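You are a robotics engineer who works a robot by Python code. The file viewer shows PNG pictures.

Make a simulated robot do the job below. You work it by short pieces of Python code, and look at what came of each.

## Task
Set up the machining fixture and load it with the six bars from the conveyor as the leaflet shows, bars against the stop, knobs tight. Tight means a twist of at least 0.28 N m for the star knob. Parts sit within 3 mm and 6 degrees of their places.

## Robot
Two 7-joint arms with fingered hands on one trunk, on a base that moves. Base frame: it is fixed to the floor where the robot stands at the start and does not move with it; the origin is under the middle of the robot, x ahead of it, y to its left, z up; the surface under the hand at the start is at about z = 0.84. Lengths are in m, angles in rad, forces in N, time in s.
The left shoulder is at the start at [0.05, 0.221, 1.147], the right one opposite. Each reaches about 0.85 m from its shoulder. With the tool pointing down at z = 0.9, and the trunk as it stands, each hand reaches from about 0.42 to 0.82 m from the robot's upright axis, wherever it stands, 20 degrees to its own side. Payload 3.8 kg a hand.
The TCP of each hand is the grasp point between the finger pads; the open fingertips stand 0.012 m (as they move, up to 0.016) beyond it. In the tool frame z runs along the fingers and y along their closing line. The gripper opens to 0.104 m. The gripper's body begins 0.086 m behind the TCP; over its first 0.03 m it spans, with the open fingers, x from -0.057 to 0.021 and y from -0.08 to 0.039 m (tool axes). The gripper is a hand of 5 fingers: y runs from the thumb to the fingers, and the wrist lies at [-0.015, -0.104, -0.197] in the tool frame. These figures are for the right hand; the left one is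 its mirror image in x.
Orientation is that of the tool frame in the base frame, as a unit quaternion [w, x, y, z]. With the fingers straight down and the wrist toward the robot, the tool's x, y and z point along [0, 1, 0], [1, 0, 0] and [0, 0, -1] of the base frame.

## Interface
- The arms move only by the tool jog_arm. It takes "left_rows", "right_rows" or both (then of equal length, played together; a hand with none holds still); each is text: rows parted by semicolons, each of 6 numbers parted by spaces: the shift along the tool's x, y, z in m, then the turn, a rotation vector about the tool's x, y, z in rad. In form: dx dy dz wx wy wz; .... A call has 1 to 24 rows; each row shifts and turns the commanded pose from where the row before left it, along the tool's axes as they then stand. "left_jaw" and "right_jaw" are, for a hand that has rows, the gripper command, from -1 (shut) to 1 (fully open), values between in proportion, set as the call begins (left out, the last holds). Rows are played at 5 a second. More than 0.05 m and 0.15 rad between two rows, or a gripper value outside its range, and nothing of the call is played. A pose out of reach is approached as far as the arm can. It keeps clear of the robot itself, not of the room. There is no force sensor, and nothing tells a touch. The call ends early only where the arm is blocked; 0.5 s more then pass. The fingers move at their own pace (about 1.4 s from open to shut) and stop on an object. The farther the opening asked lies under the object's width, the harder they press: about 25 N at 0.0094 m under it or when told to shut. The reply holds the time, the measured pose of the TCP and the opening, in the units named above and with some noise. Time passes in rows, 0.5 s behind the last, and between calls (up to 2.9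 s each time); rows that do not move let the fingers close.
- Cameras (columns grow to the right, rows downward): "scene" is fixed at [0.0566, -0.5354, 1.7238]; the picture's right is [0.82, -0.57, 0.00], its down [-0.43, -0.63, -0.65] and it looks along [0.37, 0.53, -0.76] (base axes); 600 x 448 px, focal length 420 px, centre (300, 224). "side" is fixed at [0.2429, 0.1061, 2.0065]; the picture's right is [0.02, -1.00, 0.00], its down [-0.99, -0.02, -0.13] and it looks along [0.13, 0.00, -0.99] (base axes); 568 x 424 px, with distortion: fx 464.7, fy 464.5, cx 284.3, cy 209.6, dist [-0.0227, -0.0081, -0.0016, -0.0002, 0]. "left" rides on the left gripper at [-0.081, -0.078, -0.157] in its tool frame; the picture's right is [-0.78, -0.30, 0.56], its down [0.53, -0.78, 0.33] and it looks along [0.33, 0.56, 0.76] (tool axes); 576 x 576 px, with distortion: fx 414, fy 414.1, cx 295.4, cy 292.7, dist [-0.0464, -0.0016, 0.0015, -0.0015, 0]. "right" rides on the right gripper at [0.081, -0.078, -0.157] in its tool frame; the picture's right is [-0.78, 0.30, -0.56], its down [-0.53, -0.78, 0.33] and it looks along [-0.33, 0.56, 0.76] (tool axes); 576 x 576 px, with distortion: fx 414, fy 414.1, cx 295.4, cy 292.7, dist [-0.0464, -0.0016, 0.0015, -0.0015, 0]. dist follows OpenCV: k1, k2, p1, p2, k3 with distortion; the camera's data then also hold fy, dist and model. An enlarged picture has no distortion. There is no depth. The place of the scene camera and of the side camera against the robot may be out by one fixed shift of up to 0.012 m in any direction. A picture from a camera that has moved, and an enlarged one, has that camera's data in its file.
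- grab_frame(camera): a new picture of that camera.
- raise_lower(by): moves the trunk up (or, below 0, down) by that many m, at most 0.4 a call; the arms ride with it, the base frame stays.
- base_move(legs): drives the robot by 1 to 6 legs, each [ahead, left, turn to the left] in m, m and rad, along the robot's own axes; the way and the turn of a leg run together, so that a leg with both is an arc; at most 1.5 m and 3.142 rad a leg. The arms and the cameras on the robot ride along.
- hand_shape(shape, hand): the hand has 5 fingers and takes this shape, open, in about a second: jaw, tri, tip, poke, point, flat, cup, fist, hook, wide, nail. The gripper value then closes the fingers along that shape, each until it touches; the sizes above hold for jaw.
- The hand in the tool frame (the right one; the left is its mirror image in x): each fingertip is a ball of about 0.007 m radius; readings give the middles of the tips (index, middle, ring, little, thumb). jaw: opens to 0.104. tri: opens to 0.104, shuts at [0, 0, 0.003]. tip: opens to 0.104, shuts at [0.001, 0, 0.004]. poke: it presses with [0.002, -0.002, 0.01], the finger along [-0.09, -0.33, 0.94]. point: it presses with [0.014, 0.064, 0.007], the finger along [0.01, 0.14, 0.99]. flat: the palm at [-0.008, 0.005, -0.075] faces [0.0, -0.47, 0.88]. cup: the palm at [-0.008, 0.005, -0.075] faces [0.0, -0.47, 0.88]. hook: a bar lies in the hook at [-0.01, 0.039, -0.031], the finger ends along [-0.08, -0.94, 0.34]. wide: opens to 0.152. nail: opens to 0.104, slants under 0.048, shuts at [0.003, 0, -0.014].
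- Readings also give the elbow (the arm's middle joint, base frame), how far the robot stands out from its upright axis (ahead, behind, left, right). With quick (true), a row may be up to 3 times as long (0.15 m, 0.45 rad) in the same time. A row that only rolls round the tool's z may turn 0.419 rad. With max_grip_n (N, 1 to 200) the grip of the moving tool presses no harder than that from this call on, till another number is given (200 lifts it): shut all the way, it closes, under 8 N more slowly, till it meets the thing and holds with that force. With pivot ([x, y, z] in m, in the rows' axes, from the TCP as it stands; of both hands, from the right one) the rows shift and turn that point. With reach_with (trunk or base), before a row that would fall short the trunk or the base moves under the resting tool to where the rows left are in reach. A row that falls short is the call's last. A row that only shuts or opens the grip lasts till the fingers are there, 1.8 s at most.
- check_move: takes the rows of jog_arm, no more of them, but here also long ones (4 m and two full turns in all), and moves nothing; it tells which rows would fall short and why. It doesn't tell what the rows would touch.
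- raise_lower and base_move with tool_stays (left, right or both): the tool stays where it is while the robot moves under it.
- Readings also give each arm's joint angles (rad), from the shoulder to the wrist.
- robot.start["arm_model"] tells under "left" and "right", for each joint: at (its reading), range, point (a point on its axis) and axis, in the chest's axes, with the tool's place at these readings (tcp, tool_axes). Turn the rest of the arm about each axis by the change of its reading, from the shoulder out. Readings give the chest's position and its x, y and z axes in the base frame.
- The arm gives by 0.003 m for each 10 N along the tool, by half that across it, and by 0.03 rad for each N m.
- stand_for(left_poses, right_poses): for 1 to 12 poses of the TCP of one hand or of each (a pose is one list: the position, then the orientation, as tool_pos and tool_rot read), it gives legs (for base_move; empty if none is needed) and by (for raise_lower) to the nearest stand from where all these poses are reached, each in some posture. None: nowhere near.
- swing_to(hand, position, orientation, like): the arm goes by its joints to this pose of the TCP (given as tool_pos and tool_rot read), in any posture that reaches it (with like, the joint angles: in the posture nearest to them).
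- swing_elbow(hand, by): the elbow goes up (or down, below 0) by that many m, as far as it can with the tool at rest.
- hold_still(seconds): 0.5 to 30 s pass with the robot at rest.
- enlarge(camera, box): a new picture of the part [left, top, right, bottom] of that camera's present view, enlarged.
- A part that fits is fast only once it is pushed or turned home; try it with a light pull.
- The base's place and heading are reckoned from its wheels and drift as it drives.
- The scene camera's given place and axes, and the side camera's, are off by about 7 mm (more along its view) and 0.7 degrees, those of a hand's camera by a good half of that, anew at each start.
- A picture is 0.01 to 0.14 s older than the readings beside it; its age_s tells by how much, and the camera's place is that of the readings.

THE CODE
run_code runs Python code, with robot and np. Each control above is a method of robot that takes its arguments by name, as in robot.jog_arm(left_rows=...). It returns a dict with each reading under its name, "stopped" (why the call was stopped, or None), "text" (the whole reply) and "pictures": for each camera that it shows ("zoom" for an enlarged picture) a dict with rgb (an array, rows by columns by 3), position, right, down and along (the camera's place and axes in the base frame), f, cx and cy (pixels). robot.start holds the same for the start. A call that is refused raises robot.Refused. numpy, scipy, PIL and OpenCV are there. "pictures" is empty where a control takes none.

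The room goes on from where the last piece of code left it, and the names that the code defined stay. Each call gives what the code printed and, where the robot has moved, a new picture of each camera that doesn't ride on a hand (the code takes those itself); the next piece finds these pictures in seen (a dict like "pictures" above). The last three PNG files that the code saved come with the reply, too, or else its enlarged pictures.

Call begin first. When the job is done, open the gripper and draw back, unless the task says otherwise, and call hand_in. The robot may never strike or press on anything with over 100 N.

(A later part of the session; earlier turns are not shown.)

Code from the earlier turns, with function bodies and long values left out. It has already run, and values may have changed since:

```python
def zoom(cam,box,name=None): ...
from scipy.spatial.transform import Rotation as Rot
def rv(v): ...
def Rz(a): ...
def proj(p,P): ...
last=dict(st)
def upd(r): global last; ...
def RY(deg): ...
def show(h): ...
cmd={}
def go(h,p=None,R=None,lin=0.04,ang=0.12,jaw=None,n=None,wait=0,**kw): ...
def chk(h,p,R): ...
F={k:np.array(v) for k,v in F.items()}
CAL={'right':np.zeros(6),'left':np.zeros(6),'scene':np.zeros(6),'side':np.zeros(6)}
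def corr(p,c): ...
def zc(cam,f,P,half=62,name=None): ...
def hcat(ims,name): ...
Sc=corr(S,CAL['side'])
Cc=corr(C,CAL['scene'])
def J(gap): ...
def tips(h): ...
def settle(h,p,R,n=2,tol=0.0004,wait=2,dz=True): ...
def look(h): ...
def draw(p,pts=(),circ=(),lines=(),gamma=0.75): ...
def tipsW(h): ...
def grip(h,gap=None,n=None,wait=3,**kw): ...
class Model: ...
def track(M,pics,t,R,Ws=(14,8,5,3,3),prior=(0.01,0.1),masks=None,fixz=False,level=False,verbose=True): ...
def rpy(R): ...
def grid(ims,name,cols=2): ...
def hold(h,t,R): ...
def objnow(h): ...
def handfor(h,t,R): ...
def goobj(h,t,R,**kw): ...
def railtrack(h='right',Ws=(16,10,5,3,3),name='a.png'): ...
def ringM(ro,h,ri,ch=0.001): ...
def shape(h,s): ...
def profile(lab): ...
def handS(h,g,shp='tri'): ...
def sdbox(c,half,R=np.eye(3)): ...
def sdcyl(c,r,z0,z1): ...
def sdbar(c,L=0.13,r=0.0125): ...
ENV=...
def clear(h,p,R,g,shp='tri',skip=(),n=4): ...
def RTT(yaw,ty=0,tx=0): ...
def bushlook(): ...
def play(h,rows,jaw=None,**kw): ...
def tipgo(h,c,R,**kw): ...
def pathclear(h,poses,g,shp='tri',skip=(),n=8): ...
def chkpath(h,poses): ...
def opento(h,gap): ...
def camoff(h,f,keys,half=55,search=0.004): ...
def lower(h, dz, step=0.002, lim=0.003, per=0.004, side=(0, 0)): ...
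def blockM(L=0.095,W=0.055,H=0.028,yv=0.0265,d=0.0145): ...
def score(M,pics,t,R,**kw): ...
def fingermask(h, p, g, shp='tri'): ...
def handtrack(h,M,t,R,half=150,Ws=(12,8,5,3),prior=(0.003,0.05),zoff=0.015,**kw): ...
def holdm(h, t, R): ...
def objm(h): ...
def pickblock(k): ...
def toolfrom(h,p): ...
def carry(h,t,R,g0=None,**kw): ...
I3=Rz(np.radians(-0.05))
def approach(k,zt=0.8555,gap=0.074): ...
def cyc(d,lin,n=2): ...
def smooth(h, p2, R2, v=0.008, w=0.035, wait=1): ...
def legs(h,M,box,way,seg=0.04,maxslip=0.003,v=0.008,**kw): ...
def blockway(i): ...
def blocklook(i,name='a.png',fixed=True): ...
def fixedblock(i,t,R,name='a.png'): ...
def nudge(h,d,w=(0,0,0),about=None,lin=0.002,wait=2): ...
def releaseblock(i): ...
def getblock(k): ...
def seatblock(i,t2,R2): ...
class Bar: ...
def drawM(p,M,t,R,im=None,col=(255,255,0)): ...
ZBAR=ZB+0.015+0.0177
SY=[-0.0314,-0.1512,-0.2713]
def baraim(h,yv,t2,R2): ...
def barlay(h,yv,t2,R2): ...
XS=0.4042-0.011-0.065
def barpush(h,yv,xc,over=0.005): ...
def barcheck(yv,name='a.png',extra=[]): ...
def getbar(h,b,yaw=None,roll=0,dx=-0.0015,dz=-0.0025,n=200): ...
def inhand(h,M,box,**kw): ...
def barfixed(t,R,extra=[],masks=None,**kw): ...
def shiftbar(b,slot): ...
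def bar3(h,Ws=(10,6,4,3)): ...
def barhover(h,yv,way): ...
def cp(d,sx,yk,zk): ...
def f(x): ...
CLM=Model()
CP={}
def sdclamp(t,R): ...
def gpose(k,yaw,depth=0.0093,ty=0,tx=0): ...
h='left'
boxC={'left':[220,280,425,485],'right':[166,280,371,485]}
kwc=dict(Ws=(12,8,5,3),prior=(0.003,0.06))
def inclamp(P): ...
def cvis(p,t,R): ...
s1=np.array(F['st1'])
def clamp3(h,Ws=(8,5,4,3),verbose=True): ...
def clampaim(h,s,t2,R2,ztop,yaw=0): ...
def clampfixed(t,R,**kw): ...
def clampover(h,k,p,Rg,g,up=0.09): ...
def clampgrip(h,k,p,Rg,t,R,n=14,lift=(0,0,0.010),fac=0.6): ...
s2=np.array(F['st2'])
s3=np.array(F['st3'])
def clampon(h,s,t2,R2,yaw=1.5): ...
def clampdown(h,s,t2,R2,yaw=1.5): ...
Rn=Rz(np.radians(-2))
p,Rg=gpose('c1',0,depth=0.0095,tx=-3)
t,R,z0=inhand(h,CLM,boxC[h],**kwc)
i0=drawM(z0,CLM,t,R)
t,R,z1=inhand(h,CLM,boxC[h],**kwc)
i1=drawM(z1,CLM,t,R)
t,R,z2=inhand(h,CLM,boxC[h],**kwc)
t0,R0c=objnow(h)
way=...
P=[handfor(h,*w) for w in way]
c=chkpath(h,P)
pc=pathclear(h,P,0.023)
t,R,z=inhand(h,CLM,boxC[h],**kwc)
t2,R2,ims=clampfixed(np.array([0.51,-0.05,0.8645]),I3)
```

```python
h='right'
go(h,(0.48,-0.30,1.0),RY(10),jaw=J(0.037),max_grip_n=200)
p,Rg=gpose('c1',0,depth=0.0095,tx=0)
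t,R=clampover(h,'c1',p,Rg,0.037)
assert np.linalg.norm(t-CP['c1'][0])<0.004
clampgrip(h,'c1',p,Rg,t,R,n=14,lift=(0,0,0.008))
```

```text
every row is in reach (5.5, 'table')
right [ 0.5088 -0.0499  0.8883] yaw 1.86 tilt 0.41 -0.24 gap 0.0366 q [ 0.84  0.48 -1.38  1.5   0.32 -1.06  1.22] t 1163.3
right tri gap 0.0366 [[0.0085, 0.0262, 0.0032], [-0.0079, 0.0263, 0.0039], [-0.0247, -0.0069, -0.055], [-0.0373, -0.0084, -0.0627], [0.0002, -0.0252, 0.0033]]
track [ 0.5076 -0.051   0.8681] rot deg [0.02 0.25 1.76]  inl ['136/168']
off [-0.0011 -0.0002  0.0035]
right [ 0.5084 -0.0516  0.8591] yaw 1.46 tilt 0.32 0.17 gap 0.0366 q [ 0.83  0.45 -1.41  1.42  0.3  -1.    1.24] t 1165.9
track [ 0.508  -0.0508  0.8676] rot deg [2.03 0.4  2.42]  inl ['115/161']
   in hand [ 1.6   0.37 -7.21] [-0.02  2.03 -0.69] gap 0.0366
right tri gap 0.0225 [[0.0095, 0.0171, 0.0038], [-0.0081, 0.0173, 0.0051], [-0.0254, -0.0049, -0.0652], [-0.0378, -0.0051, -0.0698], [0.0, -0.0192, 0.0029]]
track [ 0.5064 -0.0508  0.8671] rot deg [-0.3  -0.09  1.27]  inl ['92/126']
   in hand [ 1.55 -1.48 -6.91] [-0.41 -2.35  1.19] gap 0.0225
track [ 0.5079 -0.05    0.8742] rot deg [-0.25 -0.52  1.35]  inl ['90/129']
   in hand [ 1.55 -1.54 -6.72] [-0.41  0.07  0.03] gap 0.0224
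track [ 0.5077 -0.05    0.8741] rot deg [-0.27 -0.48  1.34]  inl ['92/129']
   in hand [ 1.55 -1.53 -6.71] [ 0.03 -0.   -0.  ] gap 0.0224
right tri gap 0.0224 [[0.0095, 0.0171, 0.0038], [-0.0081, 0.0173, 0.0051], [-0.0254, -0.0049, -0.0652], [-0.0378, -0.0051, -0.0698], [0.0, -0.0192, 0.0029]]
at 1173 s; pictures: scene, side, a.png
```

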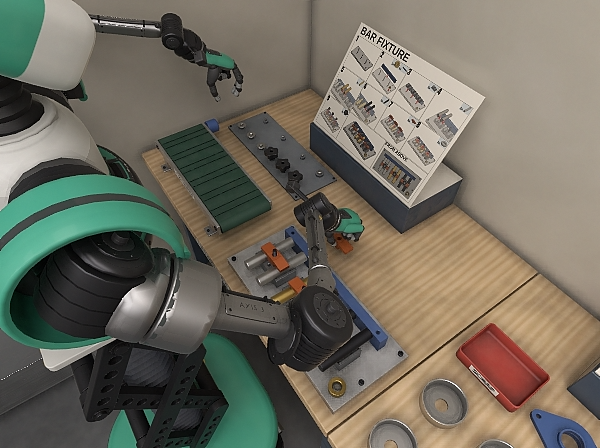

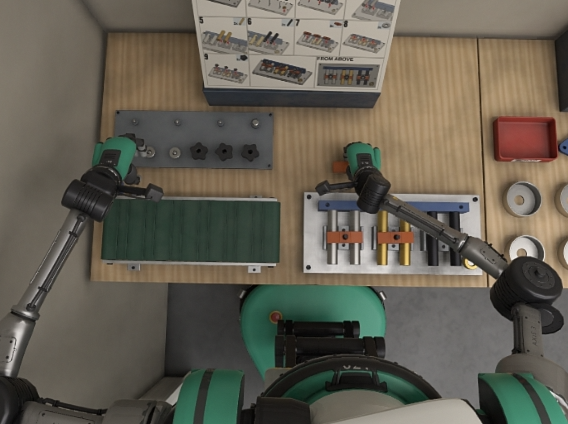

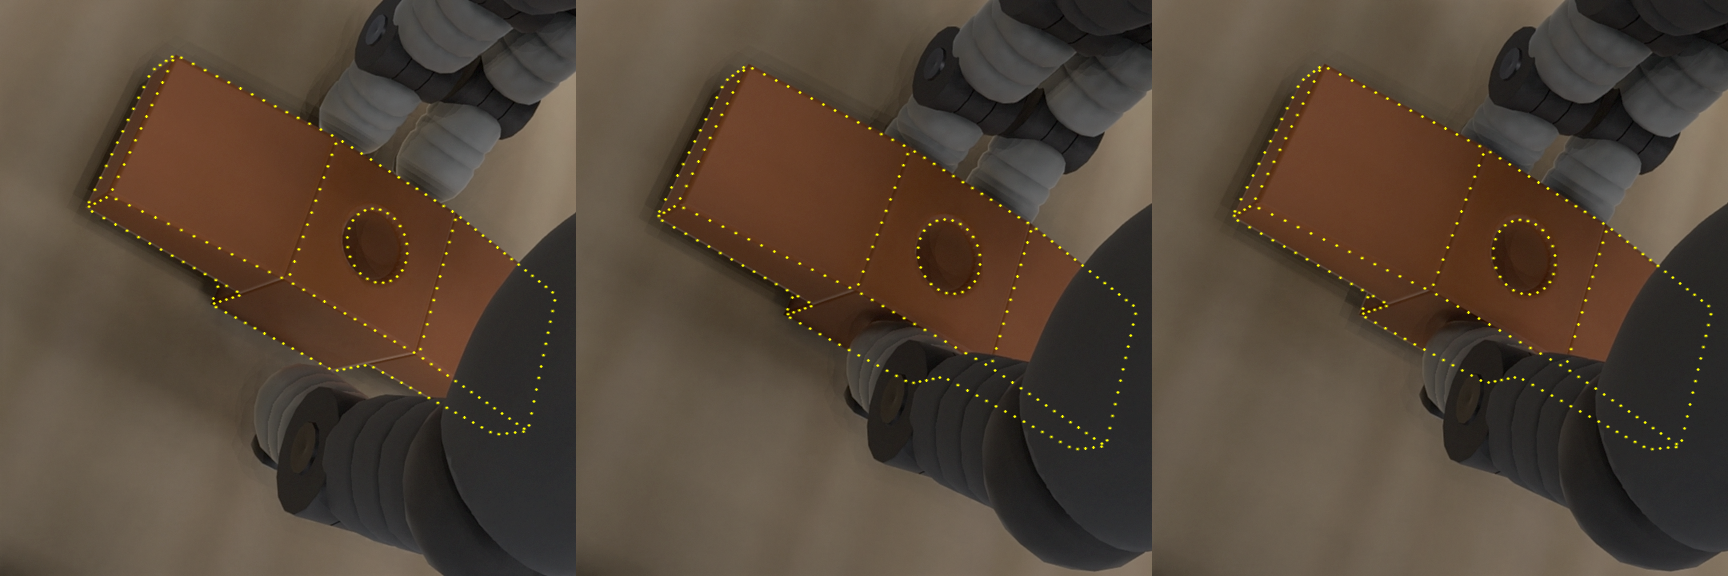

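```python
t0,R0c=objnow(h)
way=[(np.array([0.50,-0.12,0.90]),I3),(np.array([0.48,-0.24,0.955]),I3),(np.array([0.42,-0.271,0.975]),I3),(np.r_[s3[:2],0.975],I3)]
P=[handfor(h,*w) for w in way]+[handfor(h,np.r_[s3[:2],0.92],Rz(0.03))]; c=chkpath(h,P); pc=pathclear(h,P,0.023); print(c,pc); assert c.startswith('every') and pc[0]>2
t,R,z=legs(h,CLM,boxC[h],way,seg=0.08,**kwc); show(h); t2,R2,ims=clamp3(h); hcat(ims,'a.png')
```

```text
every row is in reach (2.4, 'B3R')
   in hand [ 1.49 -1.35 -6.57] [ 0.04 -0.06  0.4 ] gap 0.0224
   in hand [ 1.44 -1.43 -6.38] [ 0.28 -0.92  0.15] gap 0.022
   in hand [ 1.45 -1.53 -6.42] [-0.51  0.08 -0.09] gap 0.022
   in hand [ 1.39 -1.36 -6.15] [ 0.95 -0.45 -0.06] gap 0.022
   in hand [ 1.14 -1.49 -6.09] [ 0.48  0.27 -0.6 ] gap 0.0209
   in hand [ 0.93 -1.22 -5.22] [ 0.55  1.01 -0.31] gap 0.0209
right [ 0.3275 -0.2727  0.9724] yaw -0.32 tilt 1.30 -0.33 gap 0.0209 q [ 0.65  1.57 -1.35  2.39  0.3  -0.83  1.39] t 1187.1
   in hand [ 0.95 -1.25 -5.26] [-0.04  0.04  0.01] gap 0.0209
track [ 0.3256 -0.272   0.9764] rot deg [0.03 0.42 0.31]  inl ['98/139', '55/67']
track [ 0.3257 -0.272   0.9765] rot deg [0.31 0.62 0.16]  inl ['96/139', '58/66', '103/128']
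hand view [ 0.3255 -0.2717  0.9769] [0.77 0.64 0.02]  fixed-hand mm [ 0.2 -0.3 -0.4]  hole bottom [ 0.3254 -0.2718  0.9525]
at 1187 s; pictures: scene, side, a.png
```

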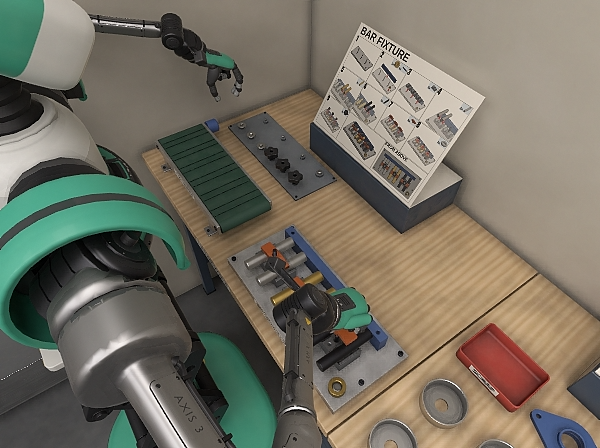

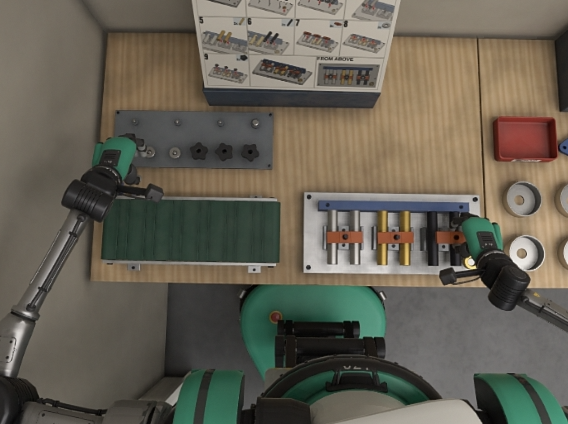

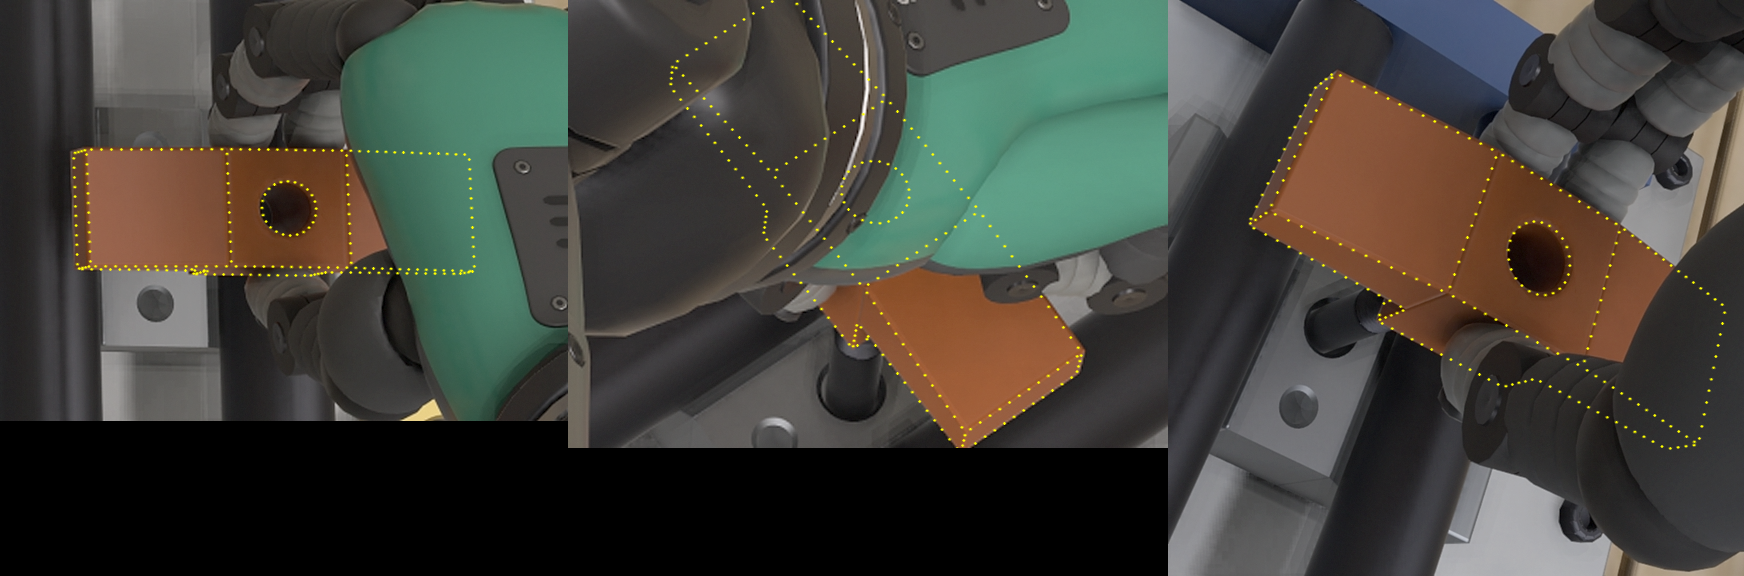

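```python
t2,R2=clampon(h,s3,t2,R2,yaw=1.0)
```

```text
in hand [ 2.15 -2.27 -7.15] [-1.4  -0.36  0.73] gap 0.0203
hand view [ 0.3276 -0.2701  0.9684] [ 0.1  -1.11 -0.16]  fixed-hand mm [ 0.1 -0.5 -2.5]  hole bottom [ 0.3282 -0.2708  0.942 ]
err mm [0.1459 0.4594] [-0.4 -1.2 -0.1]
  down 0.0034 z 0.9597 lag 0.0018 gap 0.0203 [ 0.3318 -0.2722]
  down 0.0068 z 0.9561 lag 0.0016 gap 0.0204 [ 0.3317 -0.2712]
  down 0.0100 z 0.9513 lag -0.0000 gap 0.0204 [ 0.3305 -0.272 ]
   in hand [ 1.93 -1.9  -6.25] [ 0.27 -1.51 -0.08] gap 0.0204
hand view [ 0.3285 -0.2702  0.9578] [-1.41 -0.85 -0.13]  fixed-hand mm [-0.3 -0.4 -1.3]  hole bottom [ 0.3284 -0.2713  0.9325]
True [ 0.3282 -0.2706  0.9565] [-1.5939 -0.4054 -0.0209]
at 1192 s; pictures: scene, side, a.png
```

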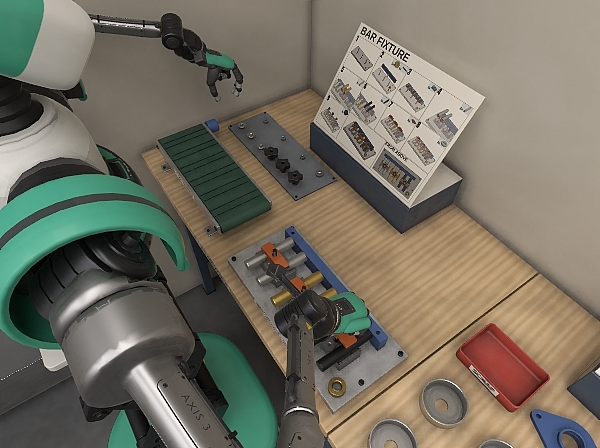

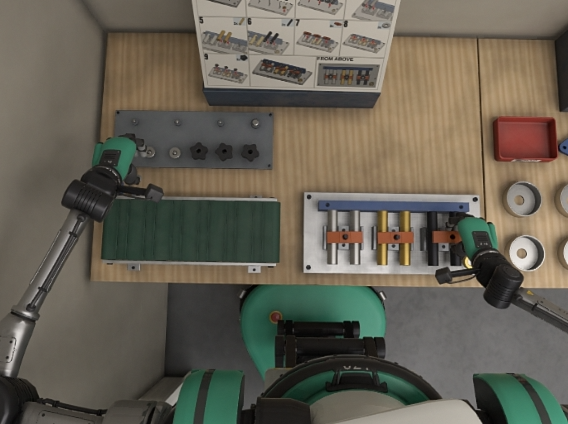

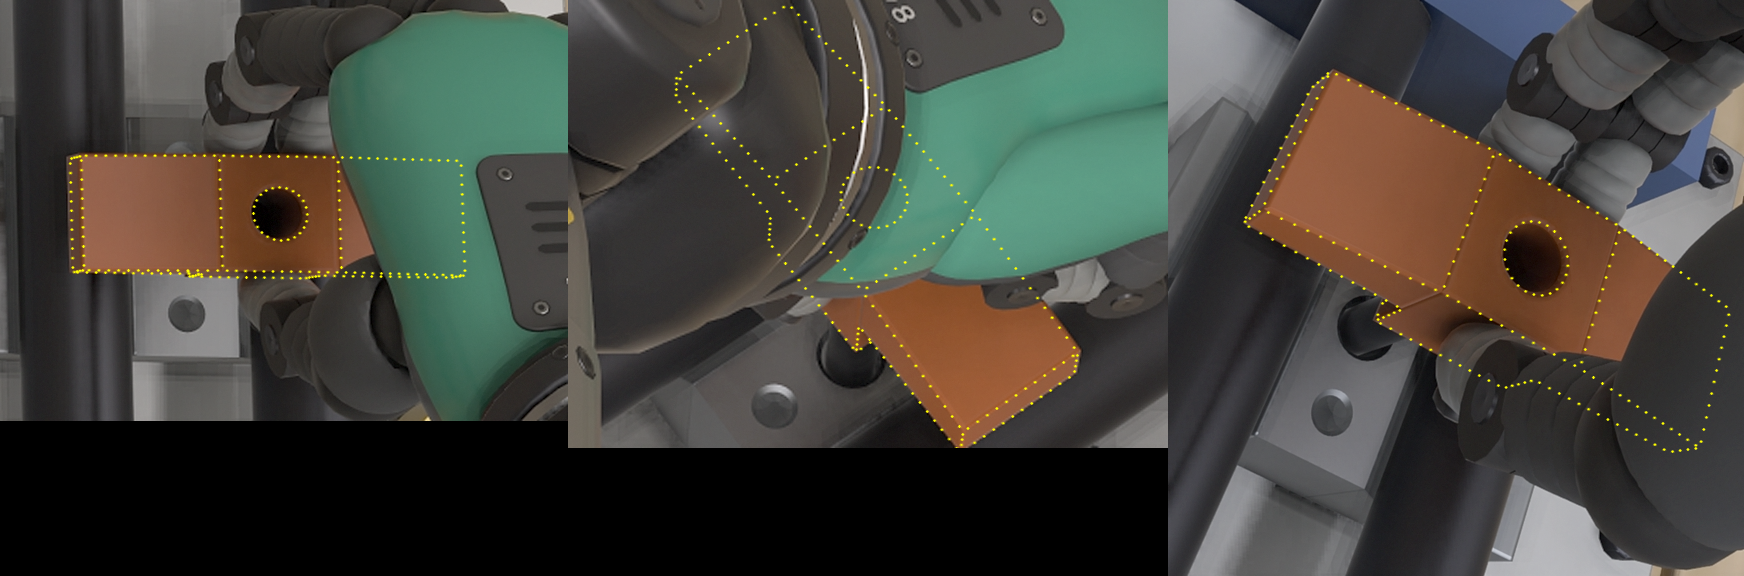

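```python
nudge(h,[0,0,0],(1.2,0.3,0),about=t2)
t2,R2=clampdown(h,s3,t2,R2,yaw=2)
if t2[2]<0.925:
    play(h,[np.zeros(6)]*3,J(0.030),max_grip_n=6); opento(h,0.036)
    go(h,cmd[h][0]+[0,0,0.045],lin=0.008); go(h,(0.42,-0.33,1.0),RY(10)); go(h,(0.44,-0.50,1.06),RY(30))
    t2,R2,ims=clampfixed(np.r_[s3[:2],0.922],I3); hcat(ims,'a.png'); ENV['C3']=sdclamp(t2,R2)
    for s_ in (1,-1): barfixed(np.array([XS,SY[2]+s_*0.027,ZBAR]),np.eye(3),level=True)
```

```text
down 0.0075 z 0.9439 lag -0.0003 gap 0.0203 [ 0.3299 -0.2723]
  down 0.0150 z 0.9367 lag -0.0000 gap 0.0203 [ 0.3312 -0.2717]
  down 0.0225 z 0.9302 lag 0.0010 gap 0.0204 [ 0.3307 -0.2725]
  down 0.0290 z 0.9218 lag -0.0009 gap 0.0204 [ 0.3312 -0.2718]
   in hand [ 0.99 -1.38 -4.47] [ 0.59 -0.48  0.09] gap 0.0204
hand view [ 0.3293 -0.2713  0.9277] [-0.63 -0.07  1.16]  fixed-hand mm [-1.2  0.6 -0.5]  hole bottom [ 0.3281 -0.271   0.9032]
True [ 0.3281 -0.2707  0.9272] [-0.7403  0.0561  1.1994]
  down 0.0024 z 0.9198 lag 0.0004 gap 0.0204 [ 0.3308 -0.2719]
  down 0.0048 z 0.9168 lag -0.0002 gap 0.0203 [ 0.3308 -0.2707]
  down 0.0055 z 0.9168 lag 0.0005 gap 0.0203 [ 0.3307 -0.2706]
   in hand [ 1.03 -1.02 -4.92] [ 0.02 -0.04  0.01] gap 0.0203
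hand view [ 0.3287 -0.2714  0.9225] [-0.65  0.01  1.69]  fixed-hand mm [-0.4  0.3 -0.6]  hole bottom [ 0.3281 -0.2714  0.8978]
True [ 0.3282 -0.2711  0.9218] [-0.6983  0.4217  1.5611]
right tri gap 0.0338 [[0.0089, 0.0233, 0.0042], [-0.0088, 0.0256, 0.003], [-0.025, -0.0074, -0.0559], [-0.0362, -0.0084, -0.0614], [-0.0001, -0.0262, 0.0028]]
track [ 0.3283 -0.2711  0.922 ] rot deg [0.36 0.31 1.84]  inl ['142/230', '169/224']
track [ 0.3286 -0.2443  0.8954] rot deg [ 0.   0.  -0.2]  inl ['147/166', '119/166']
track [ 0.3286 -0.2983  0.8954] rot deg [ 0.    0.   -0.18]  inl ['125/166', '129/166']
at 1207 s; pictures: scene, side, b.png, a.png
```

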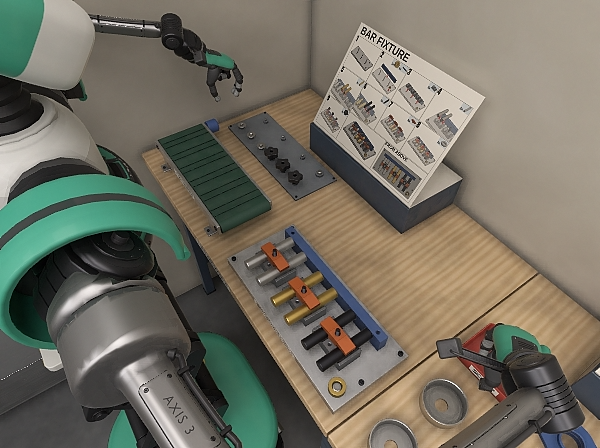

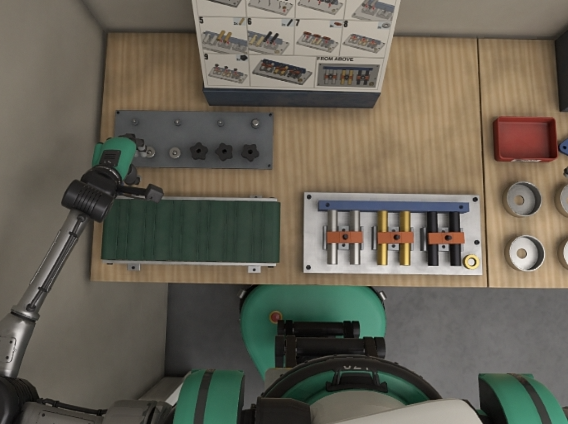

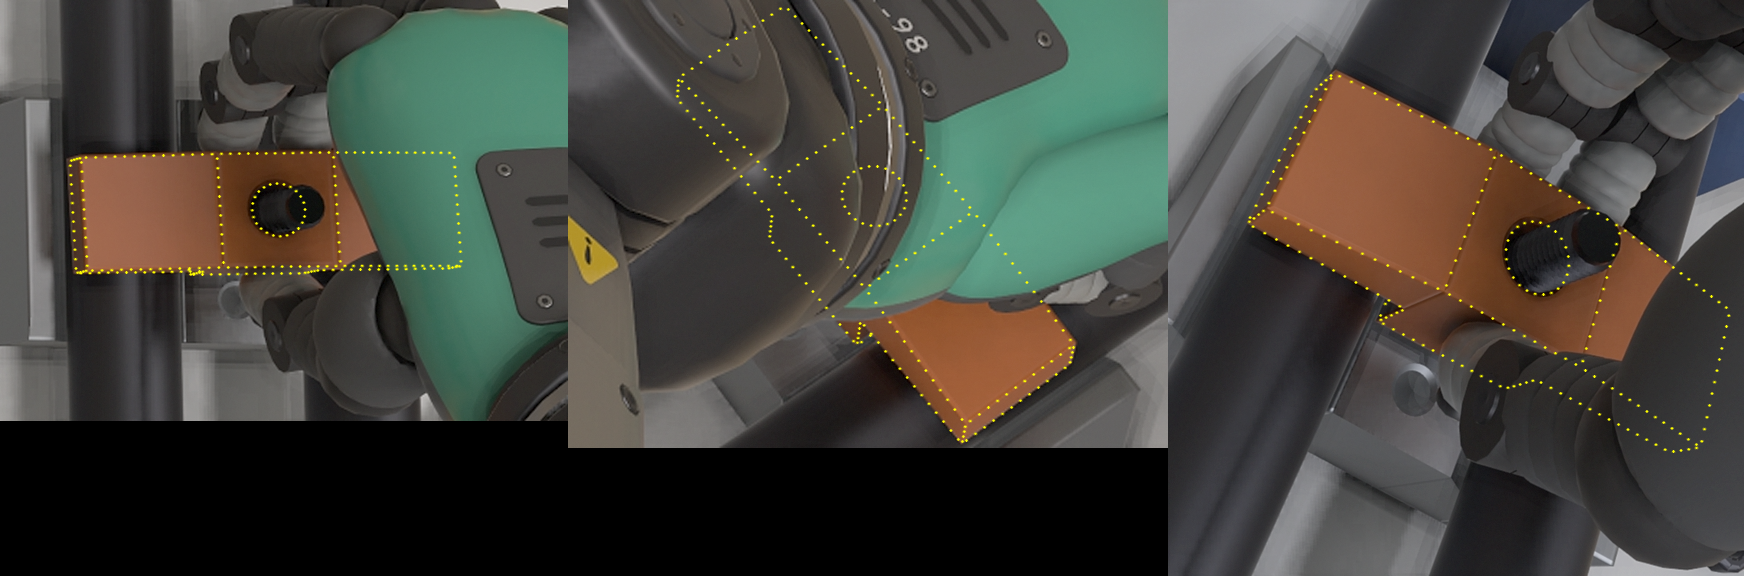

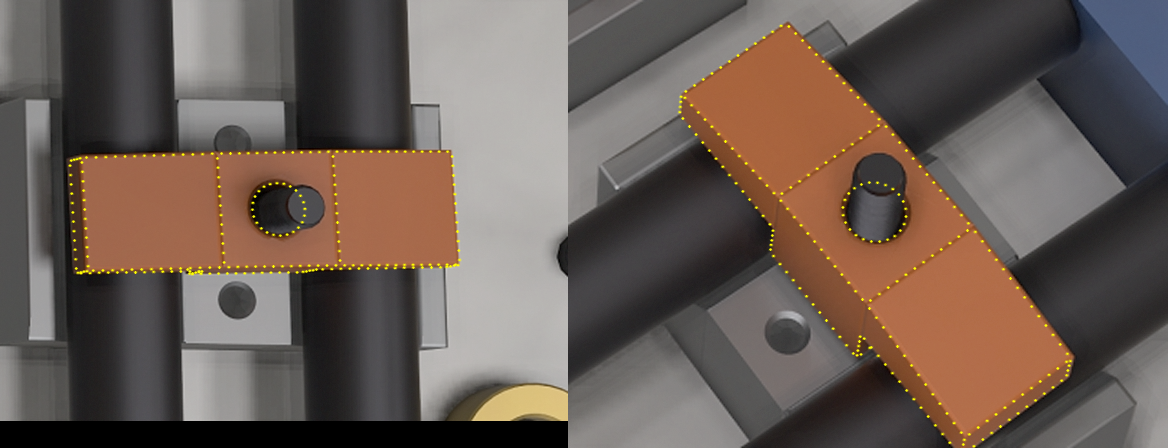

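```python
h='left'
go(h,(0.44,0.40,1.03),RY(-10))
go(h,(0.40,0.42,1.08),RY(-10))
a=[];b=[]
ZW={}
for k in ('w1','w2','w3'):
    ZW[k]=(zc('side',Sc,F[k],10),zc('scene',Cc,F[k],9))
    a.append(draw(ZW[k][0],circ=[(F[k],0.0135),(F[k],0.0058)])); b.append(draw(ZW[k][1],circ=[(F[k],0.0135),(F[k],0.0058),(F[k]-[0,0,0.004],0.0135)]))
hcat(a,'a.png'); hcat(b,'b.png')
a=[draw(zc('side',Sc,F['k3'],14)),draw(zc('scene',Cc,F['k3']-[0,0,0.01],14)),draw(zc('scene',Cc,F['k1']-[0,0,0.01],14))]; hcat(a,'c.png')
print({k:F[k] for k in ('w1','w2','w3','k1','k2','k3')})
```

```text
{'w1': array([0.5389, 0.5164, 0.8602]), 'w2': array([0.5391, 0.4543, 0.8611]), 'w3': array([0.5382, 0.3901, 0.8599]), 'k1': array([0.538 , 0.3257, 0.8824]), 'k2': array([0.538 , 0.262 , 0.8819]), 'k3': array([0.5381, 0.1981, 0.8816])}
at 1209 s; pictures: scene, side, a.png, b.png, c.png
```

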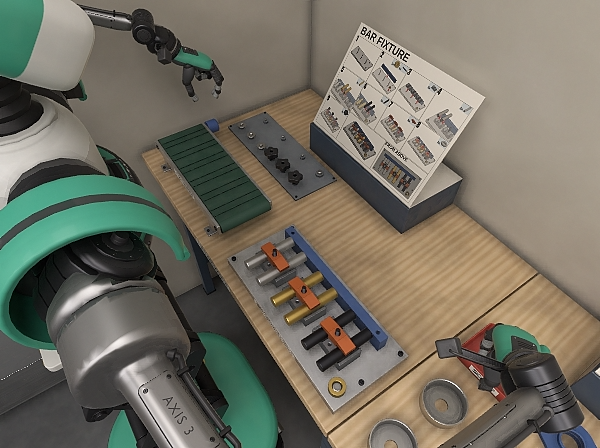

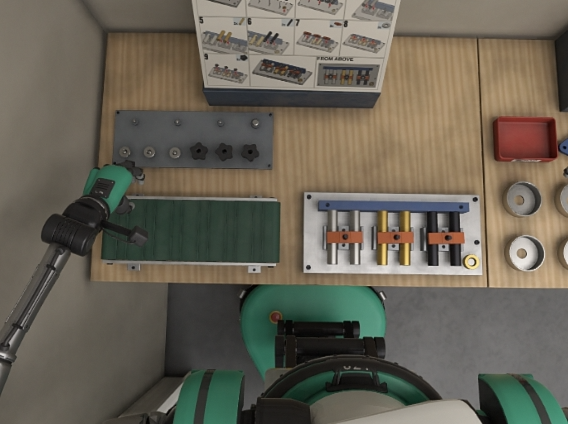

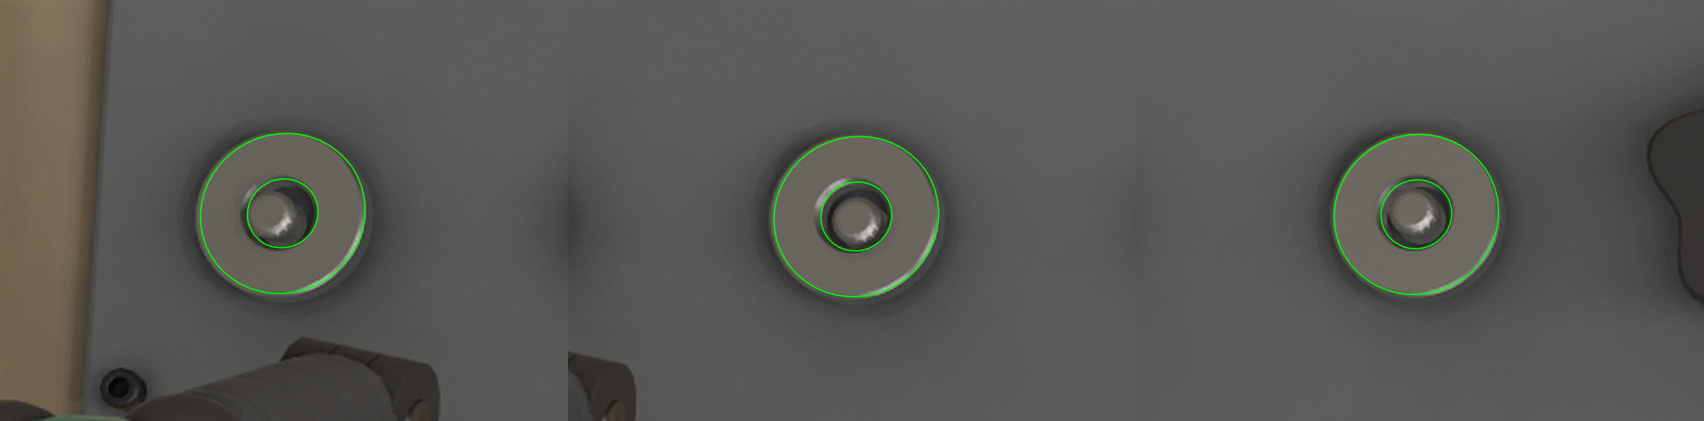

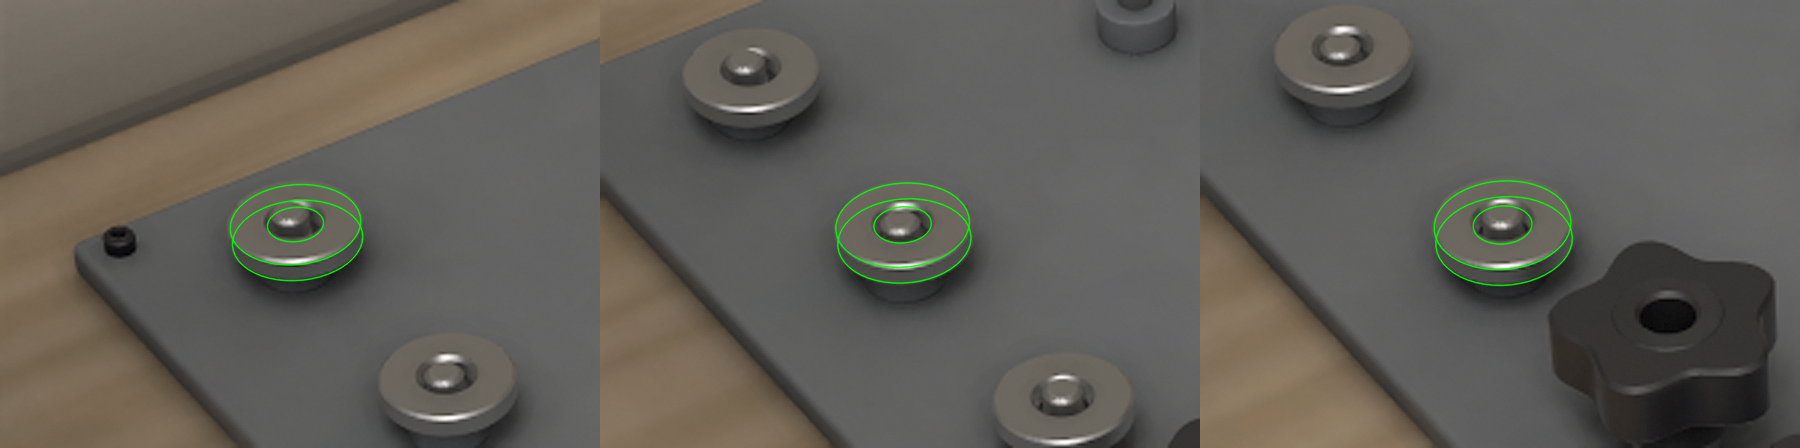

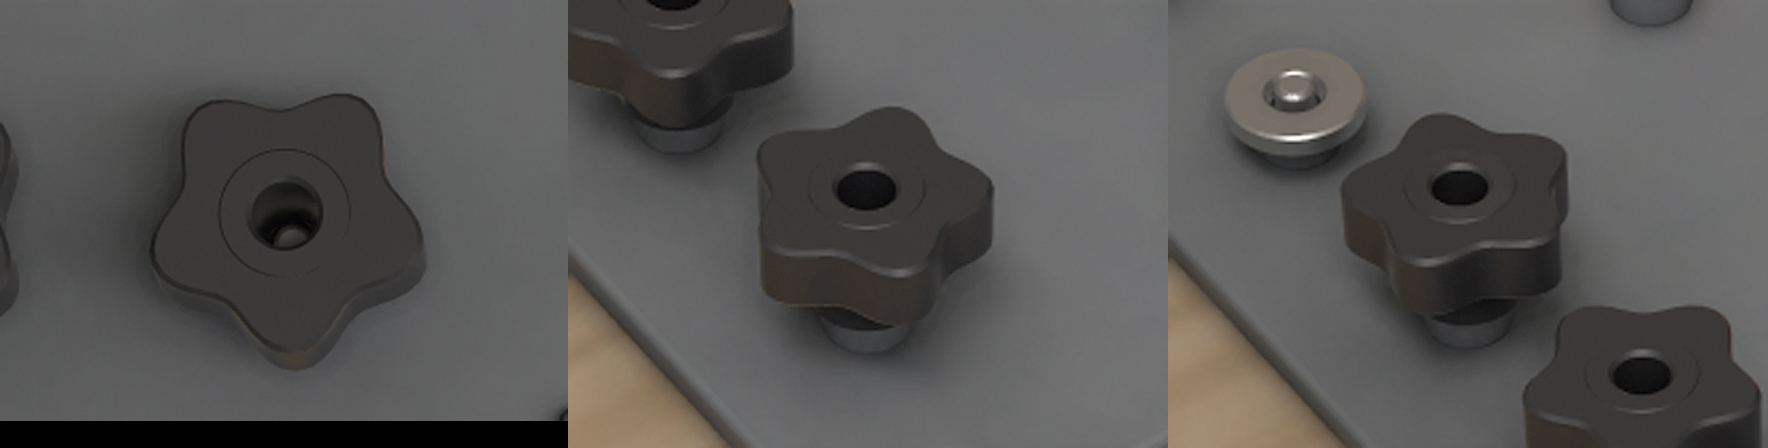

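```python
WM=Model(); WM.circle((0,0,-0.0006),0.0139,n=48,side=True); WM.circle((0,0,0),0.0064,n=28)
for t_ in np.arange(48)*2*np.pi/48:
    e=np.array([np.cos(t_),np.sin(t_),0]); WM.P.append(0.0139*e+[0,0,-0.0045]); WM.T.append([-e[1],e[0],0]); WM.N1.append(e); WM.N2.append(e)
WM.done()
WP={}
for k in ('w1','w2','w3'):
    t,R=track(WM,list(ZW[k]),np.r_[F[k][:2],0.8612],I3,Ws=(8,5,4,3),prior=(0.002,0.02),level=True); WP[k]=t
boxW={'left':[235,320,360,445],'right':[231,320,356,445]}
kww=dict(Ws=(10,7,5,3),prior=(0.002,0.08))
def wover(h,k,yaw=0,g=0.038):
    Rg=RY(yaw); p=WP[k]+[0,0,-0.0027]-Rg@[0,0.0009,0.0035]
    way=[(p+[0,0,0.09],Rg),(p,Rg)]; c=chkpath(h,way); pc=pathclear(h,[cmd[h]]+way,g,skip=(k,)); print(c,pc); assert c.startswith('every') and pc[0]>1
    go(h,p+[0,0,0.09],Rg,jaw=J(g),max_grip_n=200); go(h,p+[0,0,0.016],Rg,lin=0.02,wait=3); settle(h,p+[0,0,0.016],Rg,n=1); show(h); tips(h)
    z=corr(zoom(h,[boxW[h][0]+(15 if h=='left' else -15),boxW[h][1]+10,boxW[h][2]+(15 if h=='left' else -15),boxW[h][3]+10]),CAL[h])
    t,R=track(WM,[z],WP[k],I3,Ws=(14,8,5,3),prior=(0.002,0.01),level=True,masks=[fingermask(h,z,g)]); print('off',t-WP[k])
    hcat([drawM(z,WM,t,R),draw(zc('scene',Cc,WP[k]+[0,0,0.01],18),pts=tipsW(h)[[0,1,4]])],'a.png'); return p,Rg,t
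p,Rg,t=wover(h,'w3')
```

```text
track [0.5387 0.5166 0.8614] rot deg [ 0.    0.   -0.05]  inl ['88/98', '89/99']
track [0.5393 0.4548 0.8613] rot deg [ 0.    0.   -0.05]  inl ['80/98', '86/98']
track [0.5381 0.39   0.8612] rot deg [ 0.    0.   -0.01]  inl ['76/97', '80/99']
every row is in reach (2.5, 'tray')
left [0.54   0.3895 0.8784] yaw 0.00 tilt 0.24 0.24 gap 0.0354 q [ 0.68  0.97 -1.05  1.27  0.92 -0.58  0.42] t 1212.8
left tri gap 0.0354 [[-0.0092, 0.0259, 0.0037], [0.008, 0.0261, 0.0045], [0.0243, -0.0075, -0.0547], [0.0364, -0.0088, -0.0619], [-0.0002, -0.0269, 0.0033]]
track [0.5383 0.3892 0.8621] rot deg [ 0.    0.   -0.05]  inl ['73/86']
off [ 0.0002 -0.0007  0.0009]
at 1213 s; pictures: scene, side, a.png
```

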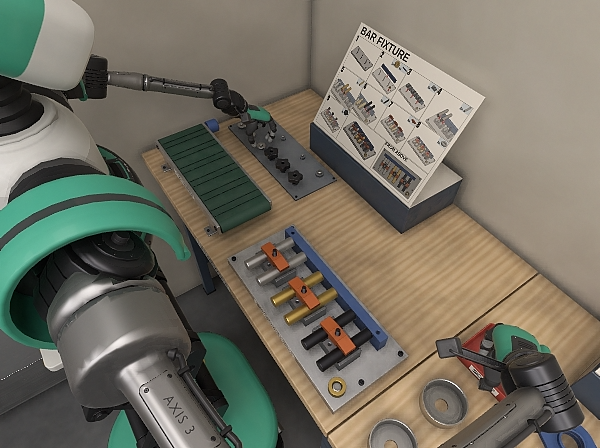

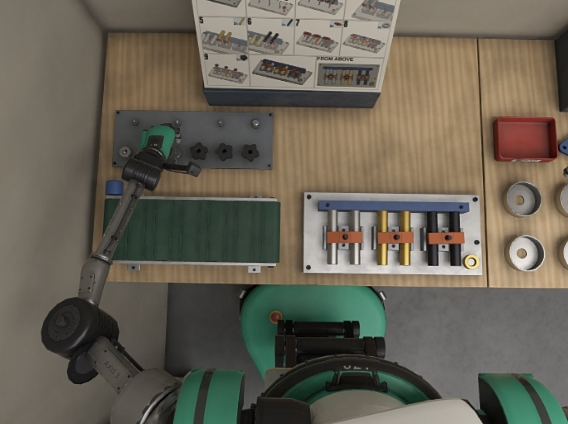

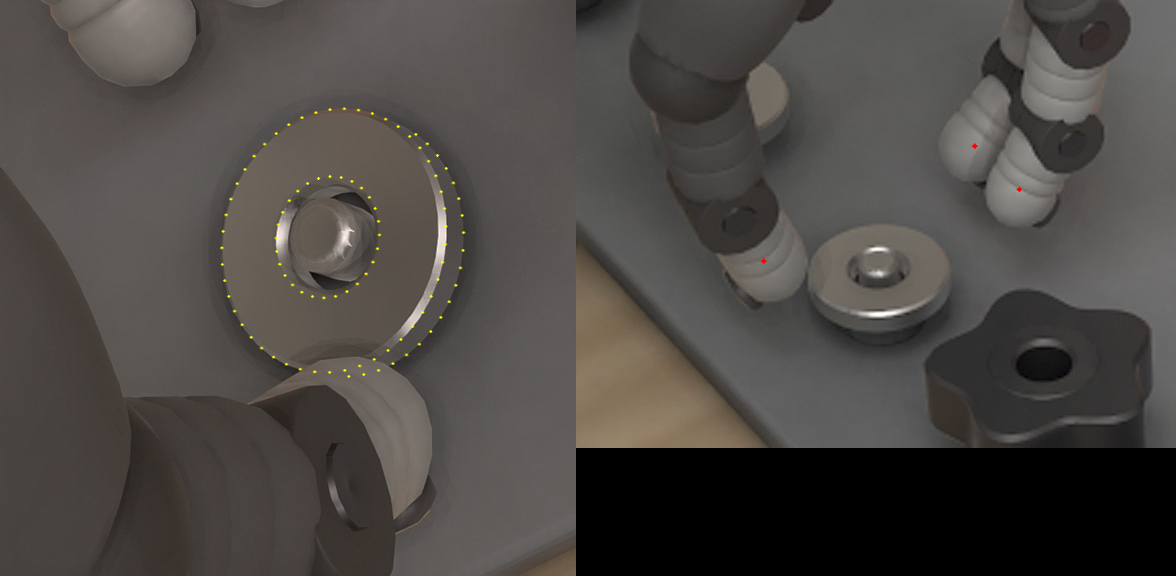

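```python
def wgrip(h,k,p,Rg,t,n=6):
    d=0.6*(t-WP[k]); settle(h,p+d+[0,0,0.016],Rg,n=1)
    go(h,cmd[h][0]-[0,0,0.016],lin=0.004,wait=3); settle(h,p+d,Rg,n=2); show(h)
    holdm(h,t,I3); t,R,z0=inhand(h,WM,boxW[h],level=True,**kww); i0=drawM(z0,WM,t,R)
    grip(h,n=n,wait=5); t,R,z1=inhand(h,WM,boxW[h],**kww); i1=drawM(z1,WM,t,R)
    go(h,cmd[h][0]+[0,0,0.010],lin=0.002,wait=2); t,R,z2=inhand(h,WM,boxW[h],**kww)
    upd(robot.hold_still(seconds=3)); t,R,z2=inhand(h,WM,boxW[h],**kww); tips(h)
    hcat([i0,i1,drawM(z2,WM,t,R)],'a.png'); ENV.pop(k,None)
wgrip(h,'w3',p,Rg,t)
```

```text
left [0.5369 0.3891 0.8612] yaw 0.57 tilt -0.08 0.40 gap 0.0354 q [ 0.65  0.95 -1.05  1.23  0.91 -0.55  0.42] t 1216.6
track [0.5384 0.3895 0.8619] rot deg [ 0.03  0.01 -0.08]  inl ['78/89']
   in hand [ 0.71  1.9  -0.55] [-0.   -0.   -0.01] gap 0.0354
left tri gap 0.0184 [[-0.0089, 0.0169, 0.0038], [0.0079, 0.0191, 0.0054], [0.0253, -0.0065, -0.0626], [0.0356, -0.007, -0.0687], [0.0003, -0.0186, 0.0027]]
track [0.5371 0.3897 0.8613] rot deg [ 0.19  1.01 -0.65]  inl ['38/47']
   in hand [0.89 0.4  0.16] [1.01 0.15 0.56] gap 0.0184
track [0.5372 0.3904 0.8701] rot deg [-1.56  0.66 -0.6 ]  inl ['41/48']
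   in hand [1.17 0.32 0.68] [-0.28 -1.75 -0.08] gap 0.0184
track [0.5372 0.3902 0.87  ] rot deg [-1.53  0.73 -0.63]  inl ['39/48']
   in hand [1.19 0.34 0.71] [0.07 0.04 0.01] gap 0.0184
left tri gap 0.0184 [[-0.0089, 0.0169, 0.0038], [0.0082, 0.0183, 0.0045], [0.0253, -0.0065, -0.0626], [0.0356, -0.007, -0.0687], [0.0003, -0.0186, 0.0027]]
at 1224 s; pictures: scene, side, a.png
```

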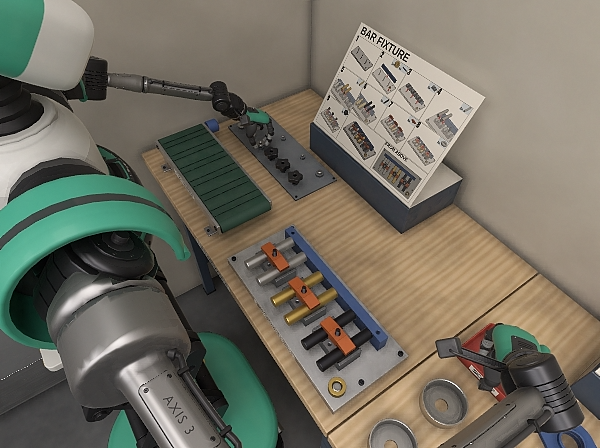

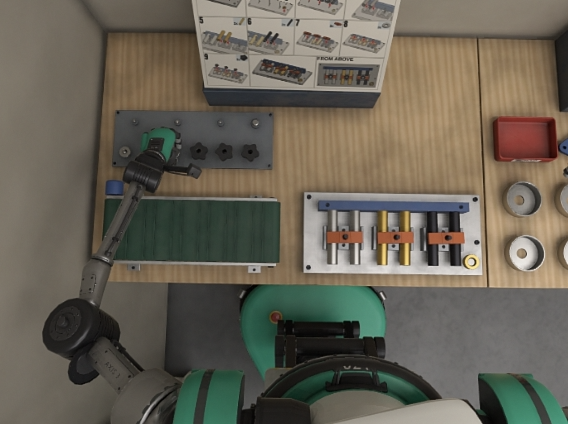

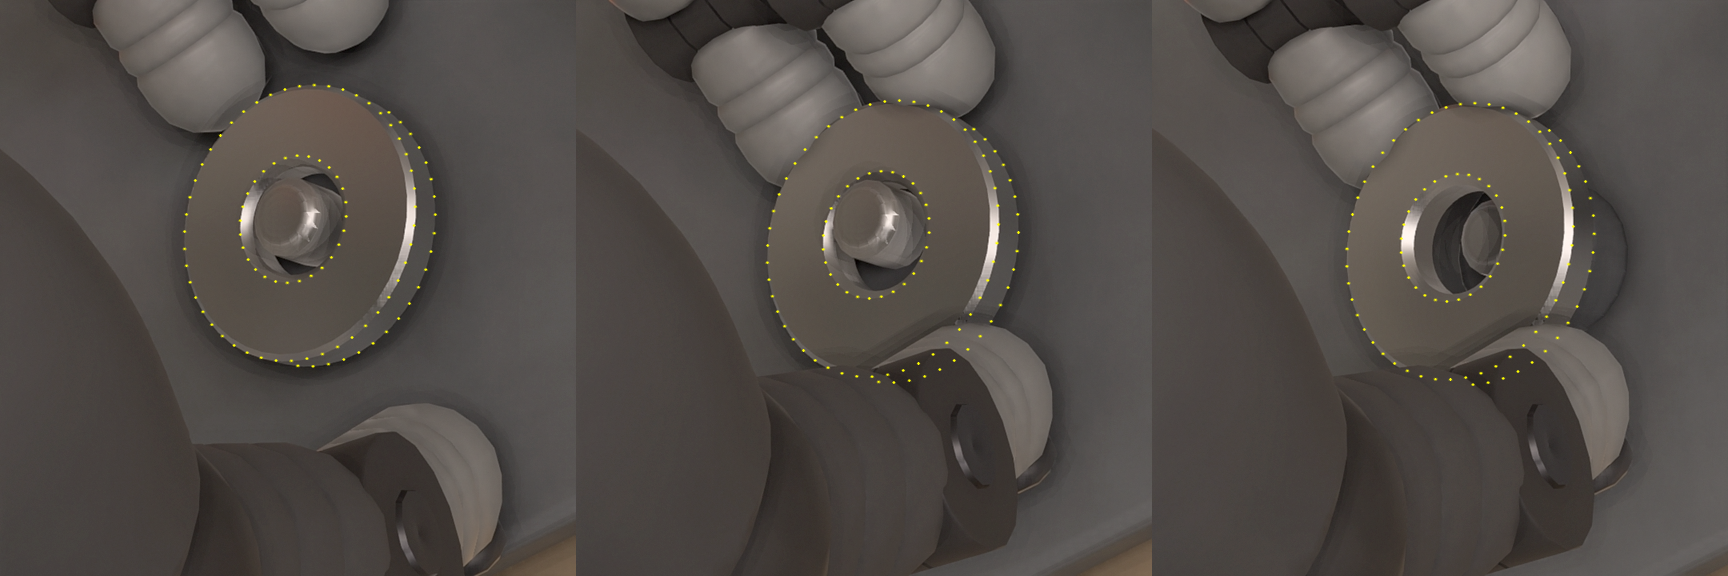

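```python
SS={1:s1,2:s2,3:s3}
CS={i:clampfixed(np.r_[SS[i][:2],0.922],Rz(0.03))[:2] for i in (1,2,3)}
def circmask(p,P,r):
    u=proj(p,P); rr=r*p['f']/((P-p['position'])@p['along']); return lambda uv:np.linalg.norm(uv-u,axis=1)>rr
def obj3(h,M,i,box,kw,rmask=0.016,half=16,verbose=False,dzc=0.0):
    # object near stud i: the hand picture is tied to the clamp, then a joint fit with the fixed cameras
    g=last[h+'_finger_gap']; shp=last[h+'_shape']; t,R,z=inhand(h,M,box,verbose=False,**kw)
    f=look(h); zb=zc(h,f,CS[i][0],105); fm=fingermask(h,zb,g,shp); cm=circmask(zb,t+[0,0,dzc],rmask)
    tc,Rc=track(CLM,[zb],*CS[i],Ws=(10,6,4,3),prior=(0.002,0.001),masks=[lambda uv:fm(uv)&cm(uv)],verbose=verbose); off=tc-CS[i][0]
    z2=dict(z); z2['position']=np.asarray(z['position'])-off
    pics=[zc('side',Sc,t,half),zc('scene',Cc,t+[0,0,dzc],half),z2]; ms=[fingermask(h,q,g,shp) for q in pics[:2]]+[fingermask(h,z,g,shp)]
    t2,R2=track(M,pics,t-off,R,Ws=(8,5,4,3),prior=(0.0015,0.04),masks=ms,verbose=verbose)
    print('  hand',t,'cam off',np.round(off*1e3,1),'joint',t2,np.round(rpy(R2),1),'to stud mm',np.round((t2-SS[i])*1e3,1))
    ims=[drawM(q,M,t2,R2) for q in pics[1:]]+[drawM(zb,CLM,tc,Rc)]
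    return t2,R2,ims
def wcarry(h,i,yaw):
    t0,R0c=objnow(h); s=SS[i]; Rz_=lambda a:Rz(np.radians(a))@R0c
    way=[(t0+[0,0,0.04],R0c),(np.array([0.50,0.30,0.95]),Rz_(0.2*yaw)),(np.array([0.48,0.5*(0.3+s[1]),0.955]),Rz_(0.6*yaw)),(np.array([0.43,s[1]+0.02,0.962]),Rz_(yaw)),(np.r_[s[:2],0.962],Rz_(yaw)),(np.r_[s[:2],0.952],Rz_(yaw))]
    P=[handfor(h,*w) for w in way]+[handfor(h,np.r_[s[:2],0.932],Rz_(yaw))]; c=chkpath(h,P); pc=pathclear(h,P,0.02); print(c,pc); assert c.startswith('every') and pc[0]>-0.5
    for w in way:
        p1,R1=handfor(h,*w); p0,R0_=cmd[h]; n=int(np.ceil(np.linalg.norm(p1-p0)/0.12)); wv=Rot.from_matrix(R1@R0_.T).as_rotvec()
        for s_ in np.arange(1,n+1)/n:
            smooth(h,p0+(p1-p0)*s_,rv(wv*s_)@R0_,v=0.01); g=last[h+'_finger_gap']; print(g,end=' ')
            if g<0.012: raise RuntimeError('slipping')
    show(h)
wcarry(h,1,0); t2,R2,ims=obj3(h,WM,1,boxW[h],kww,verbose=True); hcat(ims,'a.png')
```

```text
track [ 0.3271 -0.0318  0.9222] rot deg [0.25 0.17 1.17]  inl ['183/230', '176/231']
track [ 0.3281 -0.1506  0.9217] rot deg [0.31 0.24 1.94]  inl ['187/230', '190/231']
track [ 0.3283 -0.2711  0.922 ] rot deg [0.37 0.31 1.84]  inl ['145/230', '171/224']
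every row is in reach (0.4, 'C1')
0.0184 0.0184 0.0184 0.0184 0.0197 0.0172 0.0198 0.0198 left [ 0.3273 -0.036   0.9522] yaw 0.57 tilt -0.08 0.40 gap 0.0198 q [ 0.59  0.38 -1.36  2.04  0.02 -1.66  1.38] t 1242.3
   in hand [ 1.87 -0.11  0.31] [-0.12 -2.21 -0.01] gap 0.0198
track [ 0.3278 -0.0314  0.9215] rot deg [0.24 0.17 1.2 ]  inl ['102/123']
track [ 0.3269 -0.0329  0.9507] rot deg [-3.47  0.67 -0.69]  inl ['41/56', '51/53']
  hand [ 0.3273 -0.0328  0.9507] cam off [ 0.7  0.4 -0.7] joint [ 0.3269 -0.0329  0.9507] [-3.5  0.7 -0.7] to stud mm [-1.3 -1.7 11.8]
at 1242 s; pictures: scene, side, a.png
```

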